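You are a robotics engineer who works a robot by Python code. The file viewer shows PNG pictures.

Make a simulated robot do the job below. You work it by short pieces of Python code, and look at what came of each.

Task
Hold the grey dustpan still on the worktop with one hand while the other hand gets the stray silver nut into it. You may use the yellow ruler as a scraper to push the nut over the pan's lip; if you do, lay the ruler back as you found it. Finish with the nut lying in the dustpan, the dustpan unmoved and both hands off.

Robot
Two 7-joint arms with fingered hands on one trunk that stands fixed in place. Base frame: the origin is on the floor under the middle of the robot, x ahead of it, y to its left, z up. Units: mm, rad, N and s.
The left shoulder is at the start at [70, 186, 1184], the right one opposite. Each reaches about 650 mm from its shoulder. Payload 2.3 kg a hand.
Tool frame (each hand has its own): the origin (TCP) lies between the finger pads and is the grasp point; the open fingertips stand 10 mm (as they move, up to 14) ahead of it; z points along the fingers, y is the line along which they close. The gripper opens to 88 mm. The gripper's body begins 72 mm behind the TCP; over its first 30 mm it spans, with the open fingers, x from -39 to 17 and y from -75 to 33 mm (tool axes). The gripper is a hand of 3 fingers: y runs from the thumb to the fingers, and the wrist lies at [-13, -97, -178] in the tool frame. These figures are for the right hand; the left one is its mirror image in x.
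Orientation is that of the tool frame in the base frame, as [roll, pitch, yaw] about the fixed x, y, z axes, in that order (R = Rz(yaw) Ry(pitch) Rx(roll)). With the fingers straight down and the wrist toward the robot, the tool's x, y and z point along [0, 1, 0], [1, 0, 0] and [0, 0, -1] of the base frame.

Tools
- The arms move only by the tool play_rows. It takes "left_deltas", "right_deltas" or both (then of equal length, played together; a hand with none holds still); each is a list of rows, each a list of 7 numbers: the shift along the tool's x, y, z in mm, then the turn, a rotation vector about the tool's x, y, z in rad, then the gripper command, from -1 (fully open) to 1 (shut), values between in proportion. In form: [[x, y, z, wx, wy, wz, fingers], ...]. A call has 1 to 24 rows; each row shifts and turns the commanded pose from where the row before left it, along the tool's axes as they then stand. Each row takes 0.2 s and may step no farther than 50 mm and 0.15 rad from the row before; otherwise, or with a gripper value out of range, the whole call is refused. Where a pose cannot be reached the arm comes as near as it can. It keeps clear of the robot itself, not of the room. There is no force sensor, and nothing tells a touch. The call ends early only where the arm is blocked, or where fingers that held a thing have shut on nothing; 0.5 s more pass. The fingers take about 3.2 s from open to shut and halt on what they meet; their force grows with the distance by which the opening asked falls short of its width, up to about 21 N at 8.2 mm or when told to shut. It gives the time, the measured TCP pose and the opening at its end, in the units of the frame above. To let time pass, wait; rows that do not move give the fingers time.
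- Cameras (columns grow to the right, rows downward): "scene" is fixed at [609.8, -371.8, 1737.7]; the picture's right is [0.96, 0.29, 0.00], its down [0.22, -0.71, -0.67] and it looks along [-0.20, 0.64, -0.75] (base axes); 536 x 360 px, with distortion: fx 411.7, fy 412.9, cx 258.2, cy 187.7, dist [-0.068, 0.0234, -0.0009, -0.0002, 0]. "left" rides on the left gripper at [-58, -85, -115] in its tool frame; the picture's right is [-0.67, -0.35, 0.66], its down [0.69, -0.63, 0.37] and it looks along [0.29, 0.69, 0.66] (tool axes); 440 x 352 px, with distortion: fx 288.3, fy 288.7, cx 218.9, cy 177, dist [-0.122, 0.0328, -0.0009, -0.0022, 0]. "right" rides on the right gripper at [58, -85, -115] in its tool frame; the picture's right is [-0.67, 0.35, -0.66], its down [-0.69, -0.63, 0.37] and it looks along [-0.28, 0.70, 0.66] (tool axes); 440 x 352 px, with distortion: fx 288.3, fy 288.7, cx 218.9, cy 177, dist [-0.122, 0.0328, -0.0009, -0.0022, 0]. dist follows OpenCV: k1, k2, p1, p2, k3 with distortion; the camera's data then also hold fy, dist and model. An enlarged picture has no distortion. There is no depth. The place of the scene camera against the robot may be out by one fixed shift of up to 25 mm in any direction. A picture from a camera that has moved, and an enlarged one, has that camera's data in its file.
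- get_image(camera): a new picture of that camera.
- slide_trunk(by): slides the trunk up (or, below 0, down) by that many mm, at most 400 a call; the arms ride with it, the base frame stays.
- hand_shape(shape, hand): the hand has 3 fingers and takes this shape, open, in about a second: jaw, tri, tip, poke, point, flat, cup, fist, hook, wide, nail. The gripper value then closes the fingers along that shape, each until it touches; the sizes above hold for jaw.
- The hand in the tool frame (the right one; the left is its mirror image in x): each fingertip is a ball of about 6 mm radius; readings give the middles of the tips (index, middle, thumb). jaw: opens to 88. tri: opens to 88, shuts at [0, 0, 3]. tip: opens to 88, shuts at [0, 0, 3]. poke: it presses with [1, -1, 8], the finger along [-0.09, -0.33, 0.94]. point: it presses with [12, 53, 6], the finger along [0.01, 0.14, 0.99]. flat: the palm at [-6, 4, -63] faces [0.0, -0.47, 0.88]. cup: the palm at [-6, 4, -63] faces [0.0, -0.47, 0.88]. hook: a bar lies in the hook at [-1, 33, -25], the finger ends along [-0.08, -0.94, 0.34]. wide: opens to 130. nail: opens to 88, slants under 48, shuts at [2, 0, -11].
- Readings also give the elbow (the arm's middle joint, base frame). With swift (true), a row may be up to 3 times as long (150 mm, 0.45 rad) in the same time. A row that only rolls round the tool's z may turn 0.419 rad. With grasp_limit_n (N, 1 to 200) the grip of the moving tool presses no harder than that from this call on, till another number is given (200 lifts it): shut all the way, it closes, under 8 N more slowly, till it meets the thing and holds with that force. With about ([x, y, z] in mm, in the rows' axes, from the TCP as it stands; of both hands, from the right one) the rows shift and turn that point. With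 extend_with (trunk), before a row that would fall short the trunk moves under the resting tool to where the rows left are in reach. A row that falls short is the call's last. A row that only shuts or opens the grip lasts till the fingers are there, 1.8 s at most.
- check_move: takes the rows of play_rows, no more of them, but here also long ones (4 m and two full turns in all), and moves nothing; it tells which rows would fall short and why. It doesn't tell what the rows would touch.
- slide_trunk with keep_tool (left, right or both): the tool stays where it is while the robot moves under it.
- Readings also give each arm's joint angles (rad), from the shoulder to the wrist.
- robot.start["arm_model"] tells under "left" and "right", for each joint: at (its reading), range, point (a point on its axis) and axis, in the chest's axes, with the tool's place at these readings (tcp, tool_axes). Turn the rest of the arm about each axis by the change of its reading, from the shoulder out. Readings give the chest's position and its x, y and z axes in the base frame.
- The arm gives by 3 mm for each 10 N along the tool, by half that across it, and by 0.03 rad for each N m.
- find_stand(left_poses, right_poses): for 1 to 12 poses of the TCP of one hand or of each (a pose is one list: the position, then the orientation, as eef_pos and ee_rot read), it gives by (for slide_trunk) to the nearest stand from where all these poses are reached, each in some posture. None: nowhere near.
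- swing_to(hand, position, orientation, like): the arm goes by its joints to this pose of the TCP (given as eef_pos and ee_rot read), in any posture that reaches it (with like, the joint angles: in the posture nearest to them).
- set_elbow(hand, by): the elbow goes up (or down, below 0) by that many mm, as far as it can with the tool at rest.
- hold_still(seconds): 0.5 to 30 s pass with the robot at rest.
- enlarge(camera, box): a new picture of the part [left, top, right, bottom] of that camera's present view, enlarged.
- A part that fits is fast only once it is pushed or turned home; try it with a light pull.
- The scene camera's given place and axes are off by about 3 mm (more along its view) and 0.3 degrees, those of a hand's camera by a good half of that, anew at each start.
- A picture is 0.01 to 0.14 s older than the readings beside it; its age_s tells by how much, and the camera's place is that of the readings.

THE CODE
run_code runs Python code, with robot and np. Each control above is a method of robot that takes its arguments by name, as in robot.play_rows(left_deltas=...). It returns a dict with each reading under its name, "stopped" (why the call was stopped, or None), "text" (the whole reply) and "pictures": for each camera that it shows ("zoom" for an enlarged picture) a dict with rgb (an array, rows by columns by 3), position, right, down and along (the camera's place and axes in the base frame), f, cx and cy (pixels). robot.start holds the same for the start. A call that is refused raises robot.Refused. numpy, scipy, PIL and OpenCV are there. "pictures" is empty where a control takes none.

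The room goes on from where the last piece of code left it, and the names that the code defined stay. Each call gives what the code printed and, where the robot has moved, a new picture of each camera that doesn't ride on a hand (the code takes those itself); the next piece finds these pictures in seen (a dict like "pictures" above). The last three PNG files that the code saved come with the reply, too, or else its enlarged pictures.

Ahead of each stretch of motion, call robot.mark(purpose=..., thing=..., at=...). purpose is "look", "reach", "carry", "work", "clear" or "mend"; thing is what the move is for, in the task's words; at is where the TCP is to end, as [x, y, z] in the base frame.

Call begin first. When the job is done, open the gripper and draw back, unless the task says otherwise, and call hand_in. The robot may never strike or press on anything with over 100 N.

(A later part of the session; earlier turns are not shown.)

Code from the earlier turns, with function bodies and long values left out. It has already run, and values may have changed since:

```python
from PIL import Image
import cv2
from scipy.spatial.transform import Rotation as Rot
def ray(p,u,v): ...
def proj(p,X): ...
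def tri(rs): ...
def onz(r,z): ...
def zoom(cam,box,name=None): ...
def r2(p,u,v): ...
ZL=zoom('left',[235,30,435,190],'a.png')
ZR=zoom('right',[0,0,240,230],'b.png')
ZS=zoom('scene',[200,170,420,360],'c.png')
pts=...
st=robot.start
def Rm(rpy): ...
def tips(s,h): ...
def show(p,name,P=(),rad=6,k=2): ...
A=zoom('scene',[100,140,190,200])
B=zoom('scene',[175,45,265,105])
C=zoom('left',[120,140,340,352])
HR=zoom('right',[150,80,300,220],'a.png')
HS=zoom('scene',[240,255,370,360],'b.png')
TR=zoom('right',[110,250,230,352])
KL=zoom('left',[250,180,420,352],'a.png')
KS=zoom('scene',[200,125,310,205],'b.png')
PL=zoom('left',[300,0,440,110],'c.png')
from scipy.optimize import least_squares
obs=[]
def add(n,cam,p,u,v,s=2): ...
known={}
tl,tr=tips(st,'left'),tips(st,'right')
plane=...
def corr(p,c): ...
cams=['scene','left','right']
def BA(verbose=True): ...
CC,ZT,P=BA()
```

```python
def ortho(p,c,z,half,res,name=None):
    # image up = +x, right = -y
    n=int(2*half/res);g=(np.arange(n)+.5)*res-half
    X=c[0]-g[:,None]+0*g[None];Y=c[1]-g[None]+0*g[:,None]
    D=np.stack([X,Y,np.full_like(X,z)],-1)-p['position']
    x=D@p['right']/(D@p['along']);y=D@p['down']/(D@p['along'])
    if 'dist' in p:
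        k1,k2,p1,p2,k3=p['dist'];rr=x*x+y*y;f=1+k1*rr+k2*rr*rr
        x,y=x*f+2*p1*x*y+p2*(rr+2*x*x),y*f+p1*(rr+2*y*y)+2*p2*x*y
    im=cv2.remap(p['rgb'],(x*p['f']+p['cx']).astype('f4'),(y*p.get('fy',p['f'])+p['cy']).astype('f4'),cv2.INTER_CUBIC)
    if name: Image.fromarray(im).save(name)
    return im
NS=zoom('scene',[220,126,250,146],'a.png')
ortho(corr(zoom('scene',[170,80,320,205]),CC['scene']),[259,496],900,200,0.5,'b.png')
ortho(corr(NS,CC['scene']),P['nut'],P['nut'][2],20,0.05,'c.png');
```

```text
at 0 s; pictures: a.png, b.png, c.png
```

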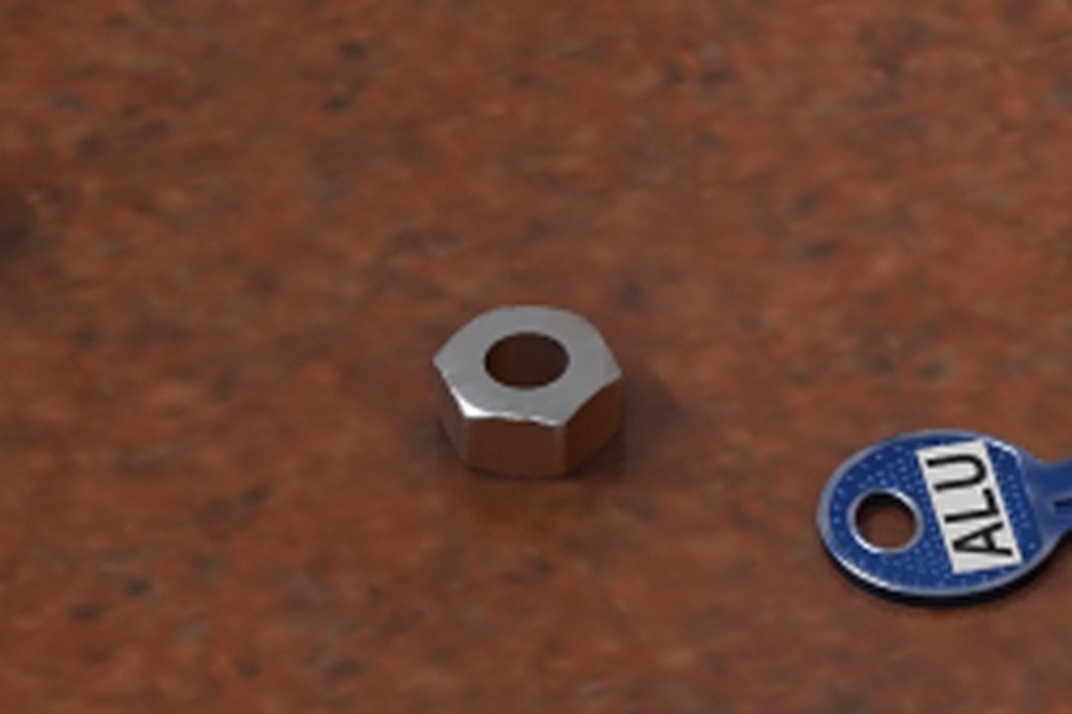

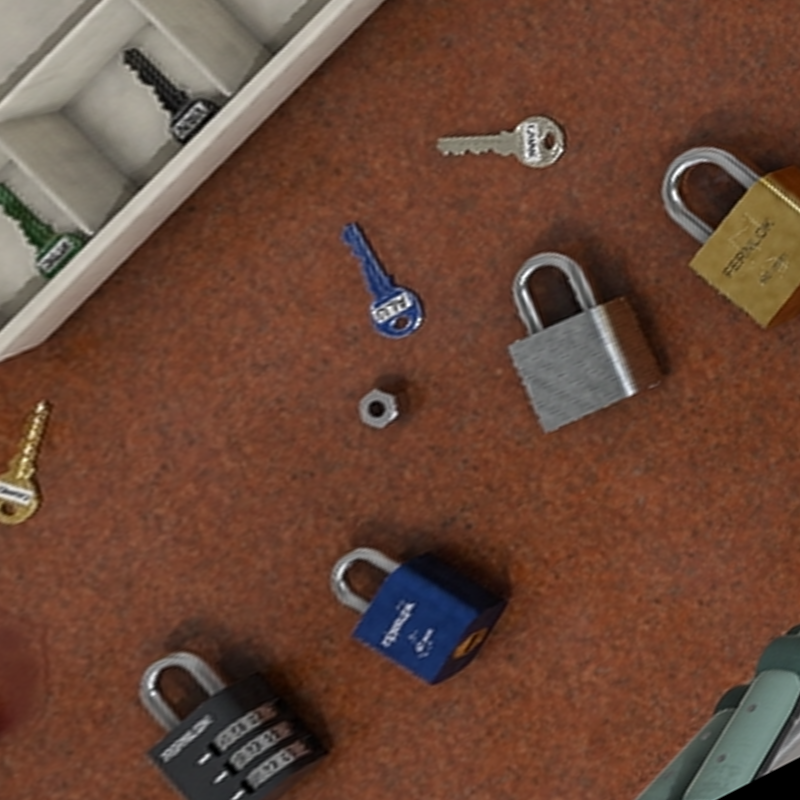

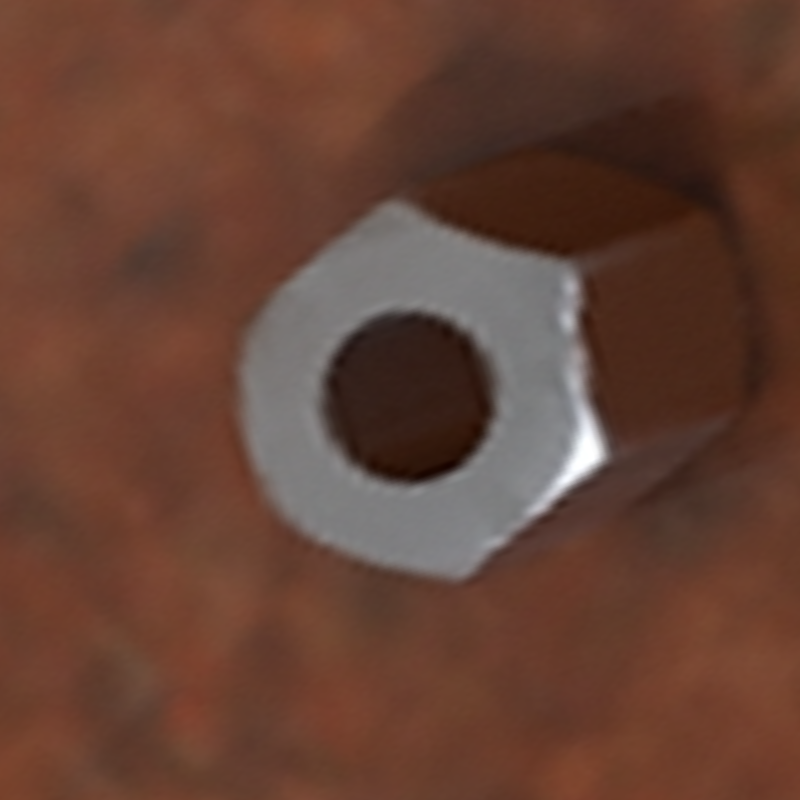

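```python
nv=np.array([1,1,0])/2**.5;hv=np.array([1,-1,0])/2**.5
for k in('backfar','backnear','hole','lipfar','lipnear','rib4start','rib5start'): print(k,round(P[k]@nv,1),round(P[k]@hv,1),P[k][2].round(1))
def Rdown(yaw): return Rot.from_euler('z',yaw,degrees=True).as_matrix()@np.array([[0,1,0],[1,0,0],[0,0,-1.]]).T
def rv(ax,deg): return Rot.from_rotvec(np.array(ax)*np.radians(deg)).as_matrix()
def rpy(R): return list(Rot.from_matrix(R).as_euler('xyz'))
def pose(s,h): return np.array(s[h+'_eef_pos'],float),Rm(s[h+'_ee_rot'])
def rows_from(p0,R0,poses,g):
    out=[];g=np.broadcast_to(g,len(poses))
    for (p,R),gg in zip(poses,g):
        out.append([*map(float,R0.T@(p-p0)),*map(float,Rot.from_matrix(R0.T@R).as_rotvec()),float(gg)]);p0,R0=p,R
    return out
def Rh(b,a): # lean b about the handle axis, a about the closing axis
    R=rv(hv,b)@Rdown(45)
    return R@rv([0,1,0],-a)
print(Rh(20,15).round(2))
G=nv*425.7+hv*432+[0,0,945]
for b,a in((0,0),(10,20),(15,15),(20,0),(20,15),(25,10),(30,0)):
    R=Rh(b,a);w=G+R@[-13,-97,-178]
    print(b,a,w.round(),np.linalg.norm(w-[71,-186,1184]).round(),np.linalg.norm((w-[71,-186,1184])[:2]).round())
    print('  ',robot.find_stand(right_poses=[[*G,*rpy(R)]])['text'])
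    print('  ',robot.check_move(right_deltas=rows_from(*pose(st,'right'),[(G-60*R[:,2],R),(G,R)],-1))['text'])
Nn=np.array([259,497,904.])
print(robot.check_move(left_deltas=rows_from(*pose(st,'left'),[(Nn+[0,0,60],Rdown(40)),(Nn,Rdown(40)),(Nn+[0,0,80],Rdown(40)),(np.array([490,140,985]),Rdown(0)),(np.array([490,140,905]),Rdown(0))],-1))['text'])
HS2=zoom('scene',[285,285,365,360],'a.png')
HR2=zoom('right',[165,120,235,170],'b.png')
```

```text
backfar 547.5 393.9 947.6
backnear 303.8 394.5 946.4
hole 425.9 507.3 958.1
lipfar 545.6 178.6 900.0
lipnear 305.0 179.0 900.1
rib4start 425.7 285.2 902.4
rib5start 455.6 285.1 902.4
[[-0.62  0.66  0.42]
 [ 0.75  0.66  0.05]
 [-0.24  0.34 -0.91]]
0 0 [ 547.  -82. 1123.] 491.0 487.0
   by: None
   right hand would fall short: row 1, 2 (row 1: joint 7 at its end (1 is at the shoulder); short by 74.0 mm and 0.157 rad; no clear posture reaches the last pose from here; with extend_with the robot looks for a place from which the rows are in reach)
right fingertips at the last pose, as now bent (base frame): [[636.0, 33.0, 944.0], [647.0, 24.0, 943.0], [570.0, -40.0, 944.0]]
10 20 [ 483.  -59. 1097.] 440.0 432.0
   by: None
   right hand would fall short: row 2 (row 2: joint 7 at its end (1 is at the shoulder); short by 21.0 mm and 0.0 rad; another posture of the arm reaches the last pose; with extend_with the robot looks for a place from which the rows are in reach)
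right fingertips at the last pose, as now bent (base frame): [[637.0, 32.0, 951.0], [646.0, 23.0, 955.0], [570.0, -40.0, 936.0]]
15 15 [ 484.  -79. 1089.] 437.0 427.0
   by: None
   right hand would fall short: row 2 (row 2: joint 7 at its end (1 is at the shoulder); short by 27.0 mm and 0.0 rad; another posture of the arm reaches the last pose; with extend_with the robot looks for a place from which the rows are in reach)
right fingertips at the last pose, as now bent (base frame): [[636.0, 32.0, 955.0], [646.0, 22.0, 958.0], [571.0, -39.0, 931.0]]
20 0 [ 508. -121. 1079.] 454.0 442.0
   by: None
   right hand would fall short: row 1, 2 (row 1: joint 7 at its end (1 is at the shoulder); short by 36.0 mm and 0.087 rad; the last pose is in reach with the trunk moved by -100.0 mm; with extend_with the robot looks for a place from which the rows are in reach)
right fingertips at the last pose, as now bent (base frame): [[634.0, 32.0, 960.0], [645.0, 23.0, 960.0], [572.0, -38.0, 927.0]]
20 15 [ 476.  -88. 1077.] 430.0 417.0
   by: -100.0
   every row is in reach
right fingertips at the last pose, as now bent (base frame): [[635.0, 31.0, 959.0], [645.0, 22.0, 962.0], [572.0, -38.0, 927.0]]
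25 10 [ 478. -107. 1065.] 432.0 415.0
   by: -100.0
   every row is in reach
right fingertips at the last pose, as now bent (base frame): [[634.0, 30.0, 964.0], [644.0, 21.0, 965.0], [573.0, -37.0, 923.0]]
30 0 [ 493. -136. 1051.] 446.0 425.0
   by: None
   right hand would fall short: row 2 (row 2: the arm is stretched; short by 3.0 mm and 0.0 rad; the last pose is in reach with the trunk moved by -50.0 mm; with extend_with the robot looks for a place from which the rows are in reach)
right fingertips at the last pose, as now bent (base frame): [[632.0, 29.0, 968.0], [643.0, 20.0, 968.0], [575.0, -35.0, 919.0]]
every row is in reach
left fingertips at the last pose, as now bent (base frame): [[538.0, 135.0, 903.0], [539.0, 149.0, 902.0], [439.0, 140.0, 904.0]]
at 0 s; pictures: scene, a.png, b.png
```

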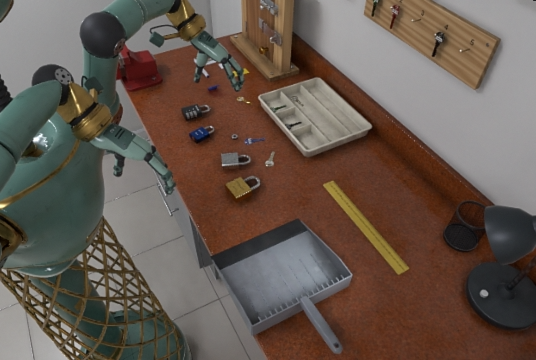

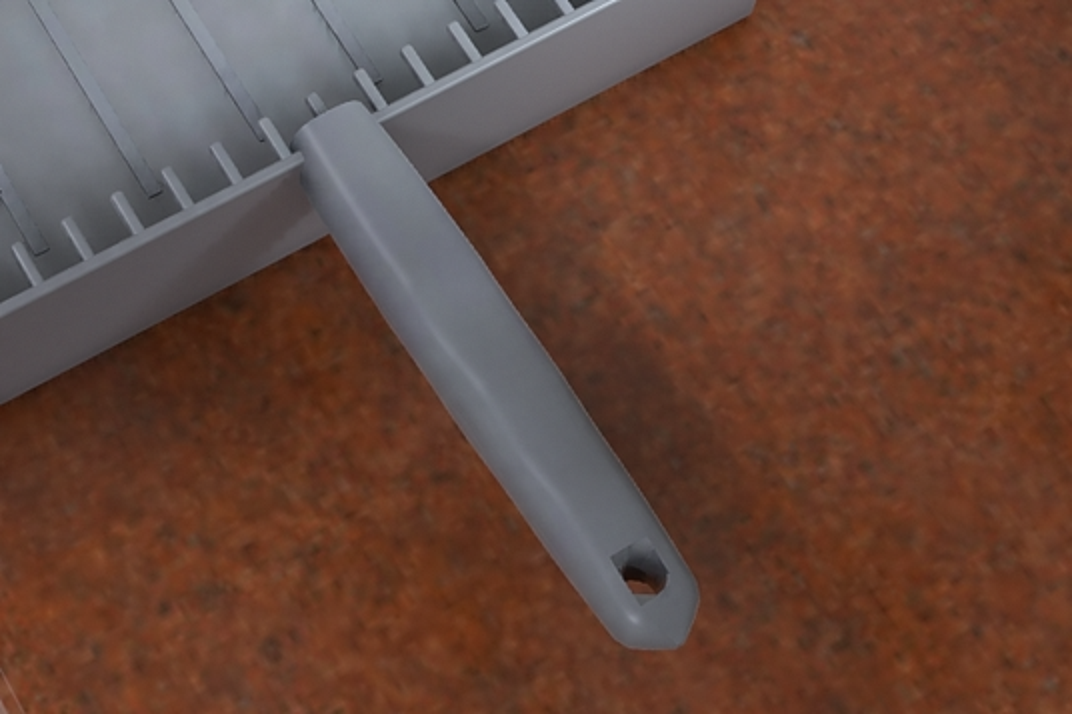

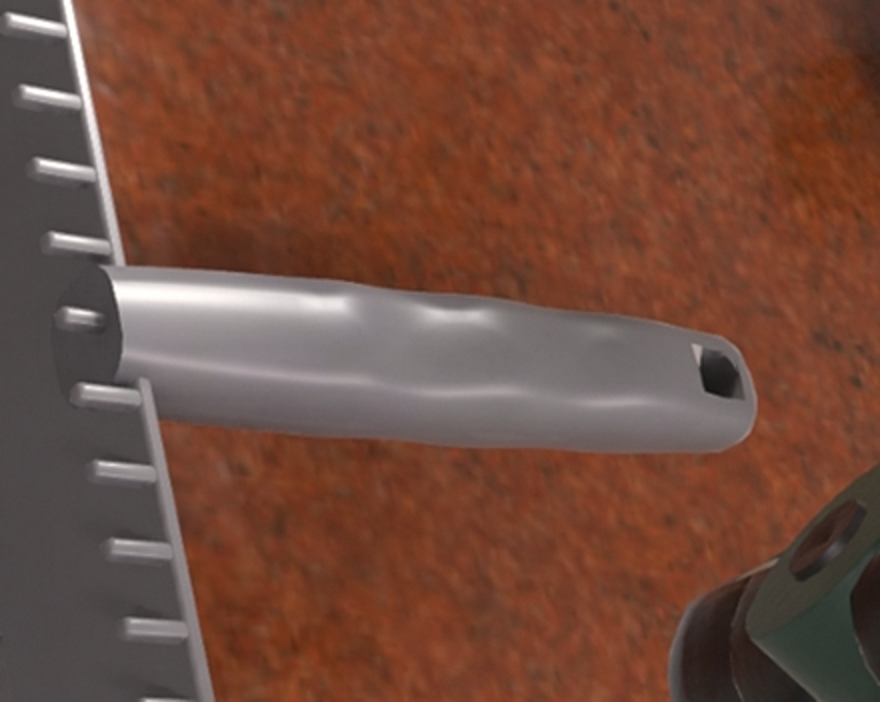

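```python
def sil(p,c,pxs,n0):
    q=corr(p,c);out=[]
    for u,v in pxs:
        o,d=r2(q,u,v)
        # closest approach to nominal axis in (n,z) plane
        o2=np.array([o@nv-n0,o[2]-945]);d2=np.array([d@nv,d[2]]);t=-(o2@d2)/(d2@d2)
        e=d2/np.linalg.norm(d2);nrm=np.array([-e[1],e[0]])
        out.append([(o+t*d)@hv,o2@nrm,np.degrees(np.arctan2(nrm[1],nrm[0]))])
    return np.array(out)
for p,c,a,b in((HR2,'right',[(130,267),(230,273),(340,282),(480,297),(640,318)],[(165,418),(250,429),(350,438),(480,447),(640,452)]),
              (HS2,'scene',[(380,124),(428,182),(490,271),(560,374),(625,470)],[(303,185),(330,234),(400,345),(470,447),(545,548)])):
    a=sil(p,CC[c],a,425.7);b=sil(p,CC[c],b,425.7)
    for h in(400,415,430,450,470):
        u=np.interp(h,a[:,0],a[:,1]);l=np.interp(h,b[:,0],b[:,1]);ang=(a[:,2].mean()+b[:,2].mean())/2
        print(c,h,'width',round(u-l,1),'off',round((u+l)/2,1),'zc',round(945+(u+l)/2/np.sin(np.radians(ang)),1),round(ang,1))
AM=st['arm_model']
def fk(h,q):
    m=AM[h];T=np.eye(4);pp=[]
    for i in range(7):
        pt=np.array(m['point'][i]);pp.append(T[:3,:3]@pt+T[:3,3])
        R=Rot.from_rotvec(np.array(m['axis'][i])*(q[i]-m['at'][i])).as_matrix();E=np.eye(4);E[:3,:3]=R;E[:3,3]=pt-R@pt;T=T@E
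    return T[:3,:3]@m['tcp']+T[:3,3],T[:3,:3]@np.array(m['tool_axes']).T,np.array(pp)
CH=np.array(st['chest position']);CA=np.array(st['chest axes']).T
def ik(h,p,R,q0,dz=0):
    pc=CA.T@(p-CH-[0,0,dz]);Rc=CA.T@R;rg=np.array(AM[h]['range'])
    def f(q):
        a,b,_=fk(h,q);return np.r_[a-pc,200*Rot.from_matrix(b.T@Rc).as_rotvec(),1*(q-q0)]
    S=least_squares(f,np.clip(q0,rg[:,0]+.051,rg[:,1]-.051),bounds=(rg[:,0]+.05,rg[:,1]-.05))
    return S.x,np.linalg.norm(S.fun[:6]),CH+[0,0,dz]+CA@fk(h,S.x)[2][3]
from scipy.spatial.transform import Slerp
def sim(h,wps,dz):
    q=np.array(st[h+'_joint angles']);p0,R0=pose(st,h);p0=p0+[0,0,dz]
    for p,R in wps:
        sl=Slerp([0,1],Rot.from_matrix([R0,R]))
        for t in np.linspace(0,1,9)[1:]: q,e,el=ik(h,p0+t*(p-p0),sl(t).as_matrix(),q,dz)
        print(h,dz,p.round(),q.round(2),round(e,1),el.round());p0,R0=p,R
for dz in(0,-100,-150):
    R=Rh(20,15);sim('right',[(G-60*R[:,2],R),(G,R)],dz)
    sim('left',[(Nn+[0,0,60],Rdown(40)),(Nn,Rdown(40)),(np.array([490,140,985]),Rdown(0)),(np.array([490,140,905]),Rdown(0))],dz)
```

```text
right 400 width 22.3 off -1.6 zc 941.8 30.9
right 415 width 23.6 off -1.1 zc 942.9 30.9
right 430 width 24.2 off -0.4 zc 944.1 30.9
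right 450 width 24.4 off 0.4 zc 945.8 30.9
right 470 width 24.2 off 1.3 zc 947.4 30.9
scene 400 width 22.1 off -0.9 zc 942.2 18.7
scene 415 width 24.3 off -0.5 zc 943.5 18.7
scene 430 width 24.7 off -0.3 zc 944.0 18.7
scene 450 width 24.7 off 0.0 zc 945.1 18.7
scene 470 width 24.0 off 0.6 zc 947.0 18.7
right 0 [581.  -7. 999.] [ 1.74  0.21  0.97  1.14  0.97  0.25 -2.29] 0.0 [ 298. -215. 1210.]
right 0 [606.  -4. 945.] [ 1.61 -0.1   0.44  0.68  1.21 -0.1  -2.09] 0.0 [ 299. -154. 1173.]
left 0 [259. 497. 964.] [ 2.25  0.48 -1.12  1.96 -1.08  0.81  1.04] 0.0 [ 228.  310. 1298.]
left 0 [259. 497. 904.] [ 2.04  0.61 -0.93  1.87 -0.86  0.84  0.88] 0.0 [ 235.  331. 1252.]
left 0 [490 140 985] [ 2.32 -0.16 -0.01  1.71 -0.78  0.04  0.94] 0.0 [ 252.  149. 1322.]
left 0 [490 140 905] [ 2.01 -0.34 -0.23  1.61 -0.6   0.28  0.96] 0.0 [ 277.  113. 1256.]
right -100 [581.  -7. 999.] [ 1.82  0.29  1.33  1.15  1.39  0.56 -2.88] 0.0 [ 291. -230. 1135.]
right -100 [606.  -4. 945.] [ 1.75  0.15  1.09  0.94  1.57  0.33 -2.95] 3.0 [ 299. -201. 1116.]
left -100 [259. 497. 964.] [ 2.45  0.25 -1.37  1.95 -1.53  0.86  1.47] 0.0 [ 213.  264. 1248.]
left -100 [259. 497. 904.] [ 2.35  0.38 -1.23  1.98 -1.26  0.81  1.2 ] 0.0 [ 222.  291. 1222.]
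left -100 [490 140 985] [ 2.58 -0.35 -0.22  1.65 -2.25  0.43  2.55] 0.0 [ 206.  111. 1255.]
left -100 [490 140 905] [ 2.39 -0.16 -0.01  1.71 -2.22  0.04  2.38] 0.0 [ 243.  150. 1233.]
right -150 [581.  -7. 999.] [ 1.96  0.26  1.3   1.11  1.57  0.61 -2.95] 4.2 [ 284. -224. 1114.]
right -150 [606.  -4. 945.] [ 1.85  0.18  1.17  0.98  1.57  0.45 -2.95] 8.1 [ 294. -207. 1088.]
left -150 [259. 497. 964.] [ 2.49  0.16 -1.49  1.86 -1.73  0.97  1.69] 0.0 [ 207.  245. 1210.]
left -150 [259. 497. 904.] [ 2.44  0.27 -1.35  1.96 -1.49  0.85  1.42] 0.0 [ 213.  268. 1195.]
left -150 [490 140 985] [ 2.66 -0.35 -0.26  1.54 -2.42  0.6   2.73] 0.0 [ 191.  112. 1216.]
left -150 [490 140 905] [ 2.52 -0.26 -0.11  1.69 -2.35  0.26  2.58] 0.0 [ 219.  130. 1202.]
at 0 s; pictures: none, as the robot has not moved
```

```python
def ease(n):
    t=np.arange(1,n+1)/n;return t*t*(3-2*t)
def bez(C,t):
    C=[np.array(c,float) for c in C]
    while len(C)>1: C=[a+(b-a)*t for a,b in zip(C[:-1],C[1:])]
    return C[0]
def curve(C,R0,R1,n,r0=0,r1=1):
    T=np.linspace(0,1,400);Q=np.array([bez(C,t) for t in T]);s=np.r_[0,np.cumsum(np.linalg.norm(np.diff(Q,axis=0),axis=1))];s/=s[-1]
    sl=Slerp([0,1],Rot.from_matrix([R0,R1]))
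    return [(bez(C,np.interp(e,s,T)),sl(np.clip((e-r0)/(r1-r0),0,1)).as_matrix()) for e in ease(n)]
pR,RR0=pose(st,'right');pL,RL0=pose(st,'left')
for b,a,h in((20,15,430),(18,20,428),(20,20,428),(15,25,428),(22,20,428)):
    G=nv*425.7+hv*h+[0,0,944];R=Rh(b,a);pre=G-55*R[:,2]
    w=G+R@[-13,-97,-178];print(b,a,np.linalg.norm(w-[71,-186,1184]).round())
    path=curve([pR,G-220*R[:,2],pre],RR0,R,14)
    for ex in ([0,0,0],8*nv,8*hv,[0,0,-25],15*nv+[0,0,-15]):
        print('   ',np.round(ex),robot.check_move(right_deltas=rows_from(pR,RR0,path+curve([pre,G+ex],R,R,5),-1))['text'].split('\n')[0][:110])
```

```text
20 15 430.0
    [0 0 0] every row is in reach
    [6. 6. 0.] every row is in reach
    [ 6. -6.  0.] every row is in reach
    [  0   0 -25] every row is in reach
    [ 11.  11. -15.] right hand would fall short: row 19 (row 19: the arm is stretched; short by 4.0 mm and 0.0 rad; the last pose 
18 20 426.0
    [0 0 0] every row is in reach
    [6. 6. 0.] every row is in reach
    [ 6. -6.  0.] every row is in reach
    [  0   0 -25] every row is in reach
    [ 11.  11. -15.] every row is in reach
20 20 423.0
    [0 0 0] every row is in reach
    [6. 6. 0.] every row is in reach
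    [ 6. -6.  0.] every row is in reach
    [  0   0 -25] every row is in reach
    [ 11.  11. -15.] every row is in reach
15 25 426.0
    [0 0 0] every row is in reach
    [6. 6. 0.] every row is in reach
    [ 6. -6.  0.] every row is in reach
    [  0   0 -25] every row is in reach
    [ 11.  11. -15.] every row is in reach
22 20 421.0
    [0 0 0] every row is in reach
    [6. 6. 0.] every row is in reach
    [ 6. -6.  0.] every row is in reach
    [  0   0 -25] every row is in reach
    [ 11.  11. -15.] every row is in reach
at 0 s; pictures: scene
```

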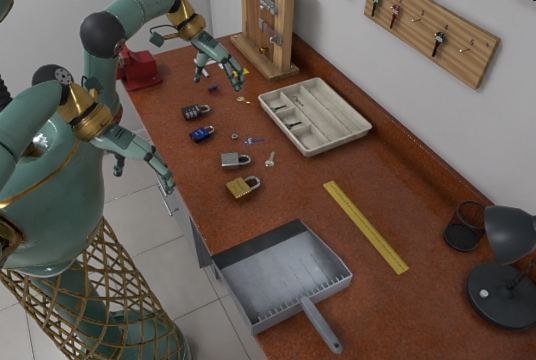

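```python
def gv(w): return 1-2*w/88
def brief(s):
    print(s['text'])
G=nv*425.7+hv*428+[0,0,944];RG=Rh(18,20);pre=G-45*RG[:,2]
robot.mark(purpose='reach',thing='grey dustpan',at=[float(x) for x in G])
path=curve([pR,G-220*RG[:,2],pre],RR0,RG,16)
s=robot.play_rows(right_deltas=rows_from(pR,RR0,path,np.interp(np.arange(16),[0,12],[-1,gv(50)])))
brief(s);cmdR=path[-1]
R1=robot.get_image(camera='right')['pictures']['right'];show(corr(R1,CC['right']),'a.png',list(tips(s,'right'))+[G,P['hole']])
R1z=zoom('right',[100,100,320,300]);show(corr(R1z,CC['right']),'b.png',list(tips(s,'right'))+[G,P['hole']])
S1=zoom('scene',[240,260,370,360]);show(corr(S1,CC['scene']),'c.png',list(tips(s,'right'))+[G,P['hole']])
```

```text
t: 4.2
left_eef_pos: [278.4, 354.9, 1190.2]
left_ee_rot: [-3.141, 0.002, 1.57]
left_gripper_width: 87.7
left_shape: jaw
left_fingertips: [[-4.4, 49.0, 1.9], [8.5, 50.2, 3.8], [-0.5, -49.3, 0.4]]
left_joint angles: [2.742, -0.23, -1.459, 1.986, -2.047, 1.389, 1.461]
left_elbow: [161.8, 156.5, 1394.0]
right_eef_pos: [583.8, -1.0, 985.0]
right_ee_rot: [2.807, 0.331, 2.241]
right_gripper_width: 50.6
right_shape: jaw
right_fingertips: [[5.3, 31.5, 2.1], [-9.3, 30.9, 2.6], [-0.4, -31.7, 2.5]]
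right_joint angles: [1.649, 0.199, 1.103, 1.161, 0.773, 0.424, -2.274]
right_elbow: [298.9, -211.0, 1192.4]
right joints allow a turn about the tool's z of: [1.396, 0.0]
trunk travel left (down, up): [-742.0, 98.0]
chest position: [6.0, 1.5, 1184.8]
chest axes: [[1.0, 0.0, -0.0048], [0.0, 1.0, -0.0013], [0.0048, 0.0013, 1.0]]
a.png [602.9  24.  991.2] 437.2 376.3 19.7
a.png [611.3  12.7 995.3] 466.8 409.6 19.2
a.png [563.8 -22.6 973.1] 357.8 567.8 25.8
a.png [603.7  -1.6 944. ] 323.9 493.9 18.8
a.png [659.8 -57.5 958.1] 459.2 614.5 15.8
b.png [602.9  24.  991.2] 469.4 304.8 33.3
b.png [611.3  12.7 995.3] 519.7 361.3 32.5
b.png [563.8 -22.6 973.1] 332.8 635.6 43.7
b.png [603.7  -1.6 944. ] 275.6 506.4 31.8
b.png [659.8 -57.5 958.1] 508.1 719.3 26.7
c.png [602.9  24.  991.2] 621.9 222.8 21.3
c.png [611.3  12.7 995.3] 645.1 259.3 21.6
c.png [563.8 -22.6 973.1] 442.9 361.9 21.5
c.png [603.7  -1.6 944. ] 588.7 379.1 20.8
c.png [659.8 -57.5 958.1] 755.6 604.6 22.4
at 4 s; pictures: scene, a.png, b.png, c.png
```

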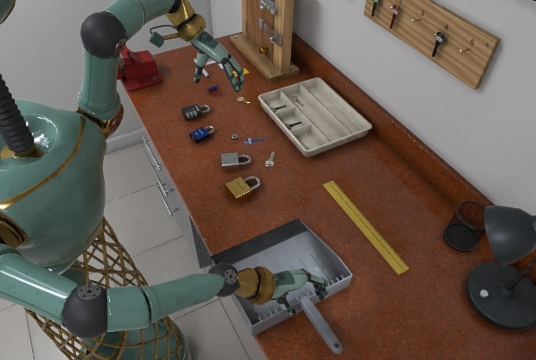

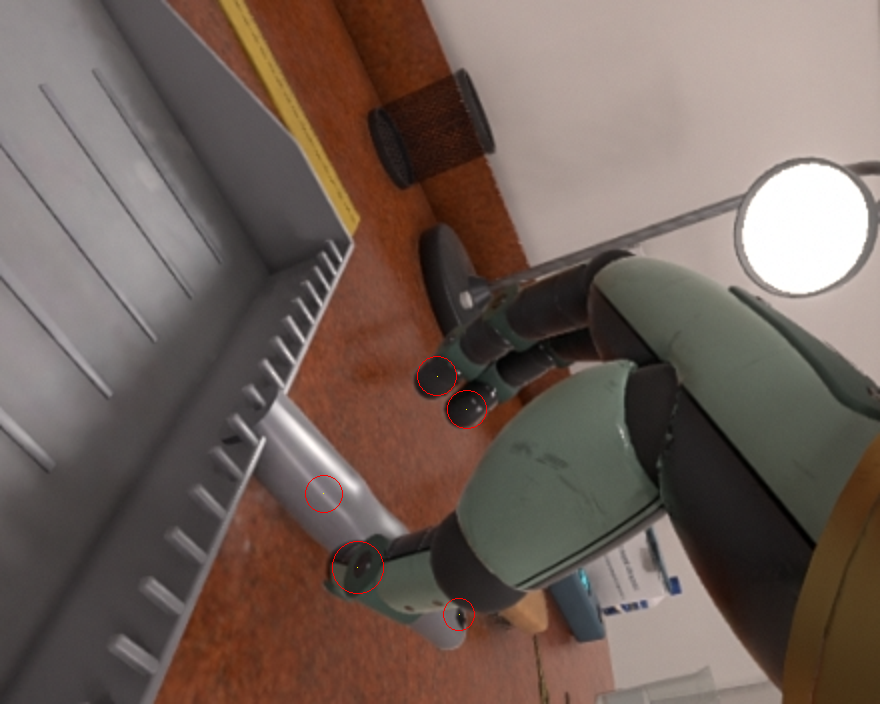

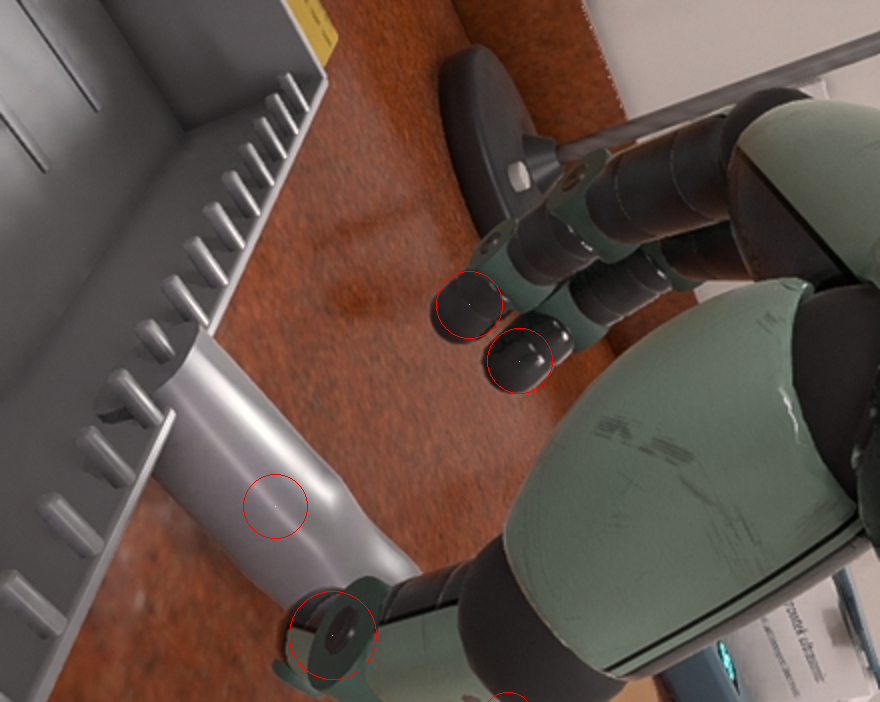

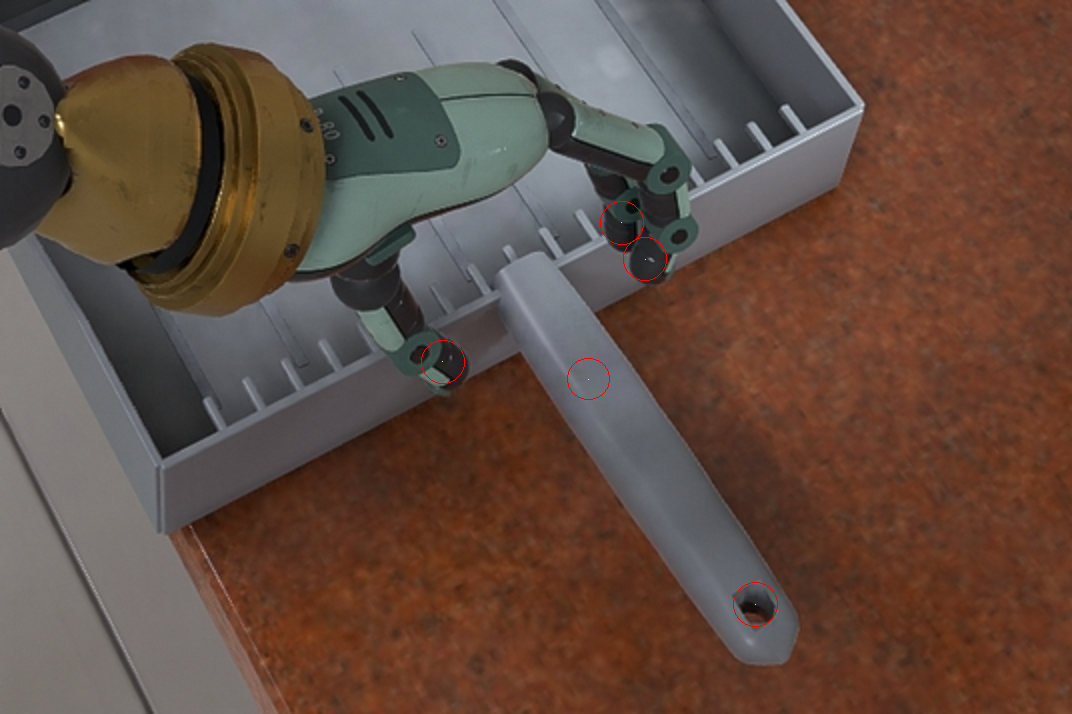

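```python
print('cmd',cmdR[0].round(1),'rot err',Rot.from_matrix(RG.T@pose(s,'right')[1]).as_rotvec().round(4))
G1=G+1.0*RG[:,2]
path=curve([cmdR[0],G1],RG,RG,5)
s=robot.play_rows(right_deltas=rows_from(*cmdR,path,gv(np.array([50,48,45,42,40.]))));cmdR=path[-1]
e=RG.T@(np.array(s['right_eef_pos'])-G1);print('err tool',e.round(1),s['stopped'])
if np.abs(e).max()<2 and abs(e[1])<1.3:
    robot.mark(purpose='work',thing='grey dustpan',at=[float(x) for x in G1])
    s=robot.play_rows(right_deltas=[[0,0,0,0,0,0,1]],grasp_limit_n=6)
brief(s)
R2=robot.get_image(camera='right')['pictures']['right'];show(corr(R2,CC['right']),'a.png',list(tips(s,'right'))+[G,P['hole']])
panpts=[P[k] for k in('hole','lipfar','lipnear','backfar','backnear','backnearbot')]
S2=zoom('scene',[200,200,400,360]);show(corr(S2,CC['scene']),'b.png',panpts,3)
```

```text
cmd [583.5   0.  984.2] rot err [-0.0007 -0.0007  0.003 ]
err tool [0.8 0.  0.3] None
t: 7.6
left_eef_pos: [278.7, 355.0, 1190.2]
left_ee_rot: [-3.141, 0.002, 1.57]
left_gripper_width: 87.7
left_shape: jaw
left_fingertips: [[-4.4, 49.0, 1.9], [8.5, 50.2, 3.8], [-0.5, -49.3, 0.4]]
left_joint angles: [2.742, -0.234, -1.459, 1.986, -2.047, 1.389, 1.461]
left_elbow: [160.0, 152.7, 1394.2]
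right_eef_pos: [604.0, -1.3, 942.4]
right_ee_rot: [2.809, 0.329, 2.243]
right_gripper_width: 18.8
right_shape: jaw
right_fingertips: [[5.5, 13.9, 2.5], [-9.1, 16.0, 4.7], [0.0, -17.5, 1.9]]
right_joint angles: [1.524, 0.066, 1.011, 0.843, 0.869, 0.244, -2.351]
right_elbow: [298.5, -182.0, 1162.2]
right joints allow a turn about the tool's z of: [1.047, 0.0]
trunk travel left (down, up): [-742.0, 98.0]
chest position: [6.5, 1.9, 1184.8]
chest axes: [[1.0, 0.0, -0.0051], [0.0, 1.0, -0.0016], [0.0051, 0.0016, 1.0]]
a.png [611.2  12.  942.7] 410.2 411.9 21.2
a.png [622.2   2.5 946.1] 442.2 441.6 20.4
a.png [593.1 -13.1 935.3] 378.5 513.3 24.3
a.png [603.7  -1.6 944. ] 415.3 458.7 22.7
a.png [659.8 -57.5 958.1] 555.0 605.7 18.5
b.png [659.8 -57.5 958.1] 695.4 643.4 7.0
b.png [512.1 259.5 900. ] 522.8 79.8 5.2
b.png [342.2  89.  900.1] 140.0 246.5 5.6
b.png [665.7 108.6 947.6] 763.3 329.2 6.1
b.png [493.7 -64.1 946.4] 320.4 556.9 6.7
b.png [494.5 -65.1 900.4] 322.5 600.2 6.4
at 8 s; pictures: scene, a.png, b.png
```

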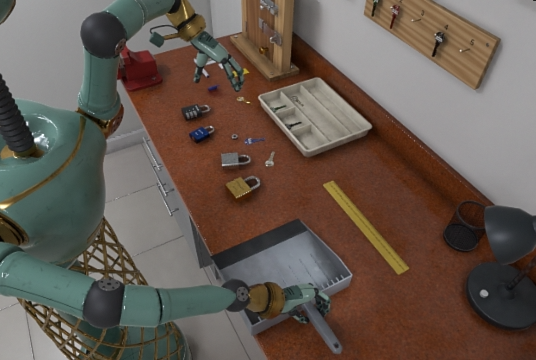

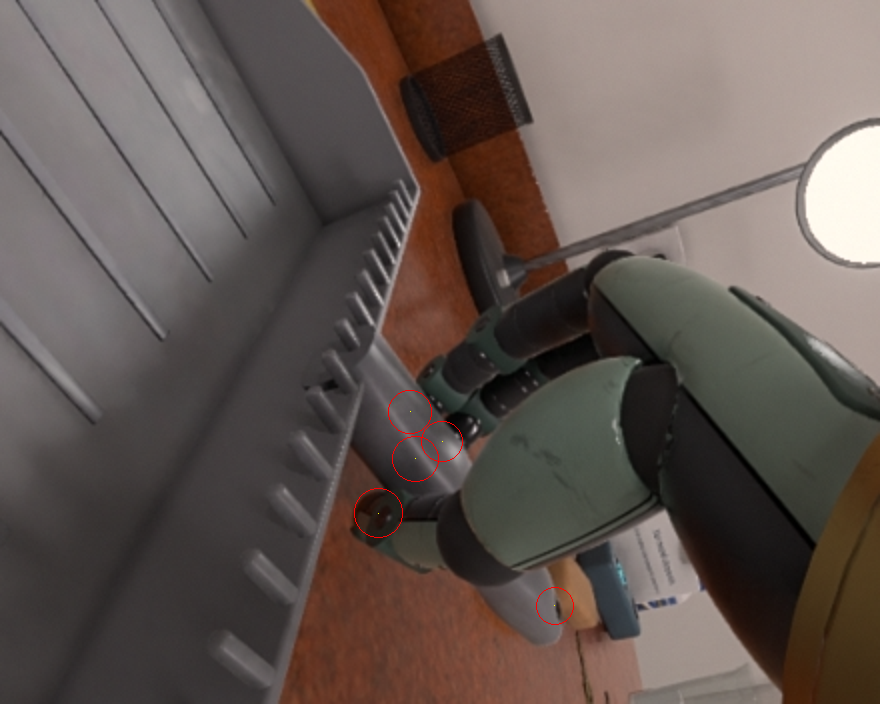

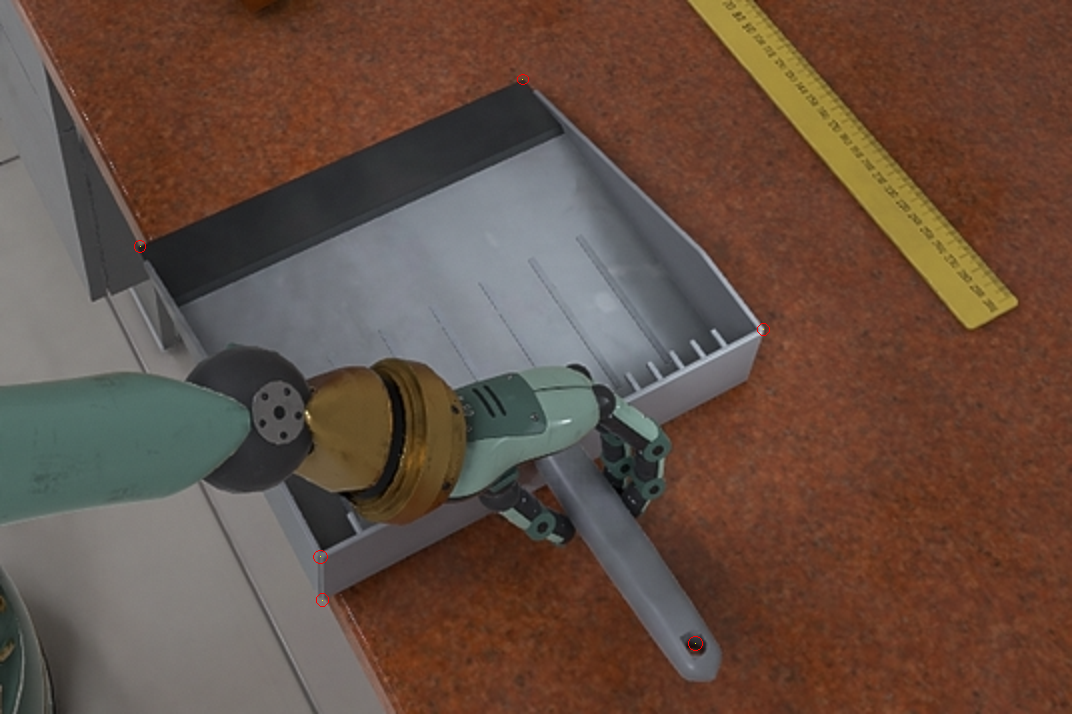

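```python
nutS=onz(r2(corr(NS,CC['scene']),527,360),ZT+8);print(nutS)
RN=Rdown(40)
N0=np.array([*(0.5*(nutS[:2]+P['nut'][:2])),ZT+4])
robot.mark(purpose='reach',thing='silver nut',at=[float(x) for x in N0])
s=robot.hand_shape(shape='nail',hand='left')
pL,RL0=pose(s,'left')
preN=N0+[0,0,38]
path=curve([pL,N0+[0,0,190],preN],RL0,RN,13)
s=robot.play_rows(left_deltas=rows_from(pL,RL0,path,np.interp(np.arange(13),[-1,10],[-1,gv(28)])));cmdL=path[-1]
brief(s);sN=s
nt=np.r_[N0[:2],ZT+8]
L1=robot.get_image(camera='left')['pictures']['left'];show(corr(L1,CC['left']),'a.png',list(tips(s,'left'))+[nt])
L1z=zoom('left',[180,170,330,290]);show(corr(L1z,CC['left']),'b.png',list(tips(s,'left'))+[nt])
S3=zoom('scene',[200,100,275,150]);show(corr(S3,CC['scene']),'c.png',list(tips(s,'left'))+[nt])
```

```text
[258.15174671 499.12115543 907.68163395]
t: 12.3
left_eef_pos: [257.2, 497.9, 943.2]
left_ee_rot: [3.139, -0.001, 2.268]
left_gripper_width: 27.6
left_shape: nail
left_fingertips: [[-0.8, 19.5, -10.8], [8.0, -3.0, -38.1], [-0.8, -19.4, -11.8]]
left_joint angles: [2.279, 0.56, -1.058, 1.979, -0.988, 0.773, 0.883]
left_elbow: [217.5, 322.9, 1294.2]
right_eef_pos: [604.0, -1.1, 942.6]
right_ee_rot: [2.808, 0.329, 2.244]
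right_gripper_width: 18.1
right_shape: jaw
right_fingertips: [[6.2, 14.0, 2.8], [-9.4, 15.1, 3.6], [-0.2, -16.7, 3.8]]
right_joint angles: [1.524, 0.072, 1.012, 0.846, 0.866, 0.243, -2.349]
right_elbow: [299.1, -183.4, 1162.9]
left joints allow a turn about the tool's z of: [1.92, -2.793]
trunk travel left (down, up): [-742.0, 98.0]
chest position: [5.4, 4.4, 1185.2]
chest axes: [[1.0, 0.0, -0.005], [0.0, 1.0, -0.0029], [0.005, 0.0029, 1.0]]
a.png [272.6 509.8 954. ] 417.1 408.7 22.6
a.png [249.7 502.  981.3] 336.9 469.8 28.3
a.png [242.8 484.8 954.9] 470.6 529.7 27.5
a.png [258.7 497.7 907.7] 542.4 497.7 20.2
b.png [272.6 509.8 954. ] 166.1 192.6 63.5
b.png [249.7 502.  981.3] -61.7 366.9 79.7
b.png [242.8 484.8 954.9] 318.3 539.1 77.5
b.png [258.7 497.7 907.7] 522.9 447.9 57.0
c.png [272.6 509.8 954. ] 570.6 327.4 29.1
c.png [249.7 502.  981.3] 446.6 224.2 29.6
c.png [242.8 484.8 954.9] 392.7 371.1 29.4
c.png [258.7 497.7 907.7] 496.8 521.4 28.4
at 12 s; pictures: scene, a.png, b.png, c.png
```

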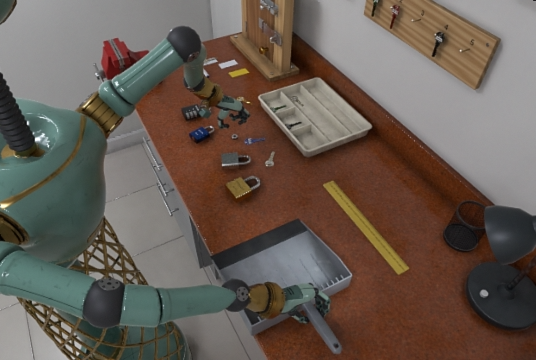

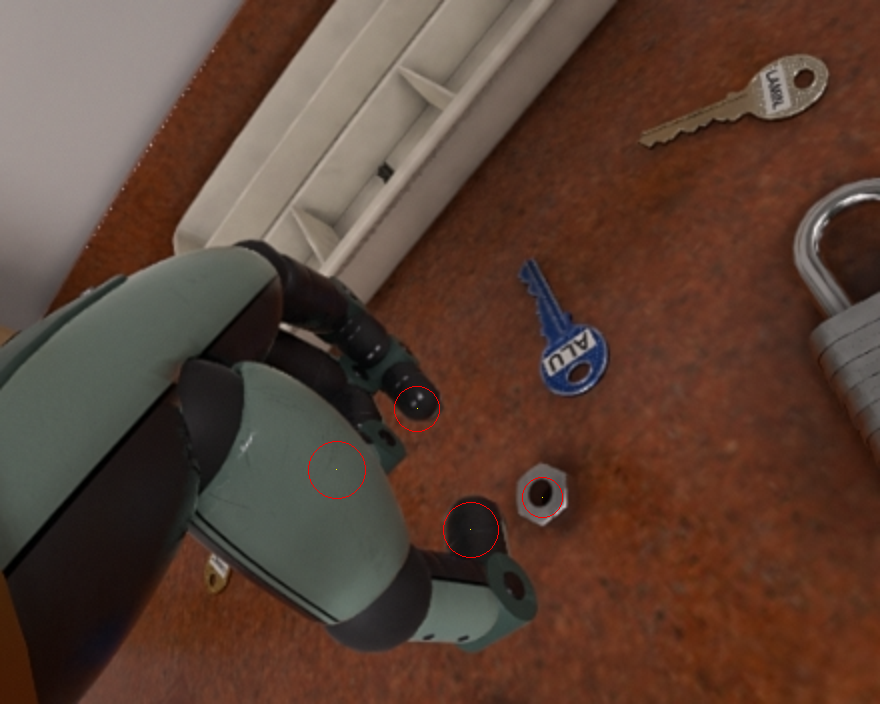

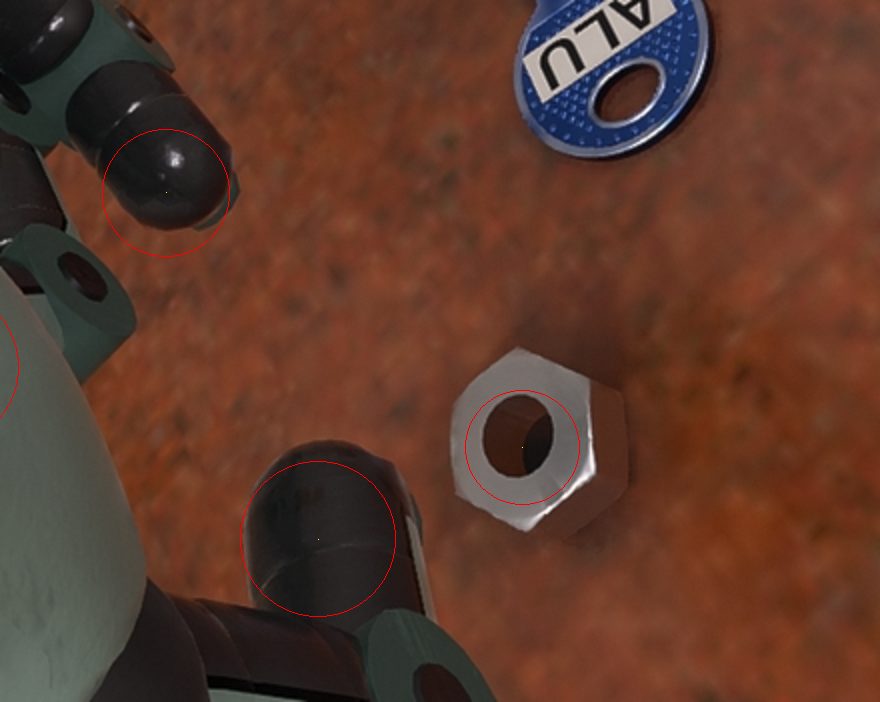

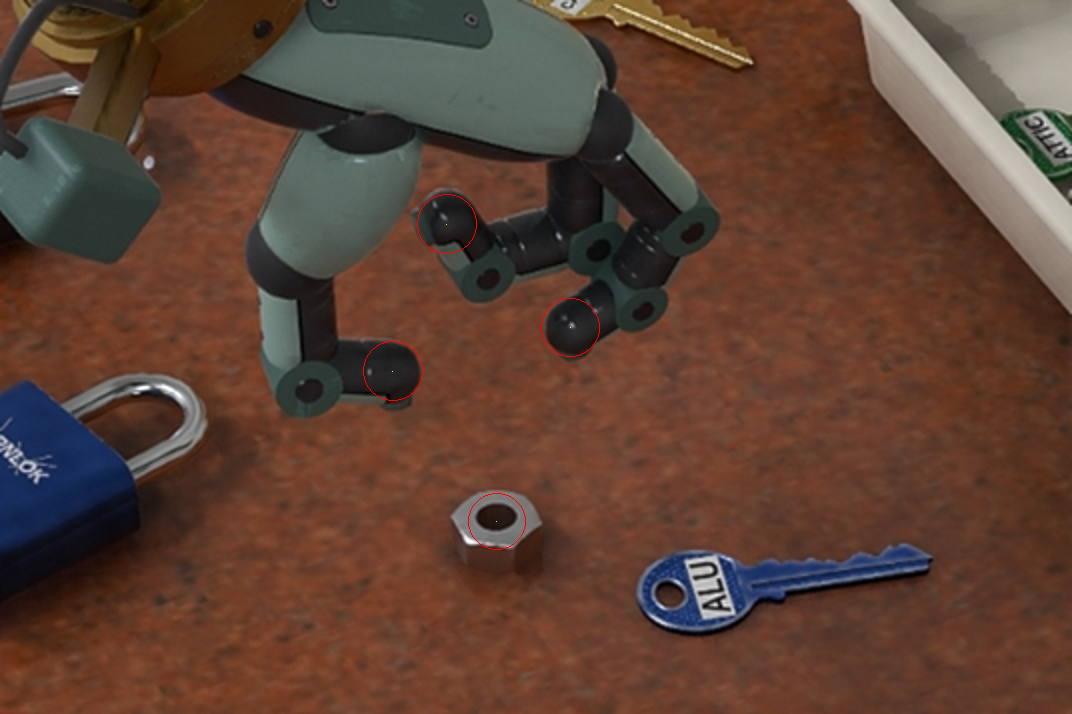

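```python
t2=tips(sN,'left');known['L2i'],known['L2m'],known['L2t']=t2
add('L2i','scene',S3,573,328,2);add('L2m','scene',S3,448,221,3);add('L2t','scene',S3,393,371,2)
add('L2i','left',L1z,169,166,4);add('L2t','left',L1z,325,518,6)
add('nut','left',L1z,518,436,2);add('nut','scene',S3,496,517,1.5)
add('bluehole','left',L1z,629,93,3);add('bluehole','scene',S3,669,594,2);plane['bluehole']=(2,.5);plane['nut']=(8.2,.5)
add('keyhole','left',L1,804,78,1.5);add('keytip','left',L1,641,137,2)
add('hole','right',R1,461,616,2);add('backfar','right',R1z,327,80,2)
CC,ZT,P=BA(False);print(ZT,{k:P[k].round(1) for k in('nut','L2i','L2t','bluehole','keyhole','rib4start')},CC)
print(t2)
S4=zoom('scene',[218,112,248,132]);show(corr(S4,CC['scene']),'a.png',[P['L2i'],P['L2t']])
show(corr(S4,CC['scene']),'b.png',[P[k]-[0,0,d] for k in('L2i','L2t') for d in(6,8,10)],0.3)
ortho(corr(L1z,CC['left']),P['nut'],P['nut'][2],20,0.05,'c.png');
```

```text
900.2943519389436 {'nut': array([259. , 498. , 908.5]), 'L2i': array([273.8, 509.4, 954.3]), 'L2t': array([243.4, 484.5, 954.9]), 'bluehole': array([299.1, 492.2, 902.3]), 'keyhole': array([389.7, 419.1, 902.3]), 'rib4start': array([502.6,  99.7, 902.4])} {'scene': array([-8.76764071e+00,  7.12010250e+00,  3.21339577e+00, -1.66708286e-03,
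       -1.43846728e-04, -2.40893095e-03]), 'left': array([ 1.49342167e-01, -1.34549901e+00,  5.30424085e+00,  2.70690858e-03,
        3.09044640e-04, -3.49493946e-03]), 'right': array([ 4.95242234e-01, -1.66441821e+00, -1.98829217e+00, -1.78465941e-03,
       -4.47024029e-03, -2.05519942e-04])}
[[272.64860352 509.78083897 954.04971497]
 [249.71220628 502.014272   981.30007495]
 [242.82497262 484.80179607 954.94885704]]
a.png [273.8 509.4 954.3] 745.6 382.3 60.4
a.png [243.4 484.5 954.9] 372.0 472.9 60.9
b.png [273.8 509.4 948.3] 747.5 429.3 3.0
b.png [273.8 509.4 946.3] 748.2 444.9 3.0
b.png [273.8 509.4 944.3] 748.8 460.5 3.0
b.png [243.4 484.5 948.9] 375.3 520.0 3.0
b.png [243.4 484.5 946.9] 376.4 535.7 3.0
b.png [243.4 484.5 944.9] 377.5 551.2 3.0
at 12 s; pictures: a.png, b.png, c.png
```

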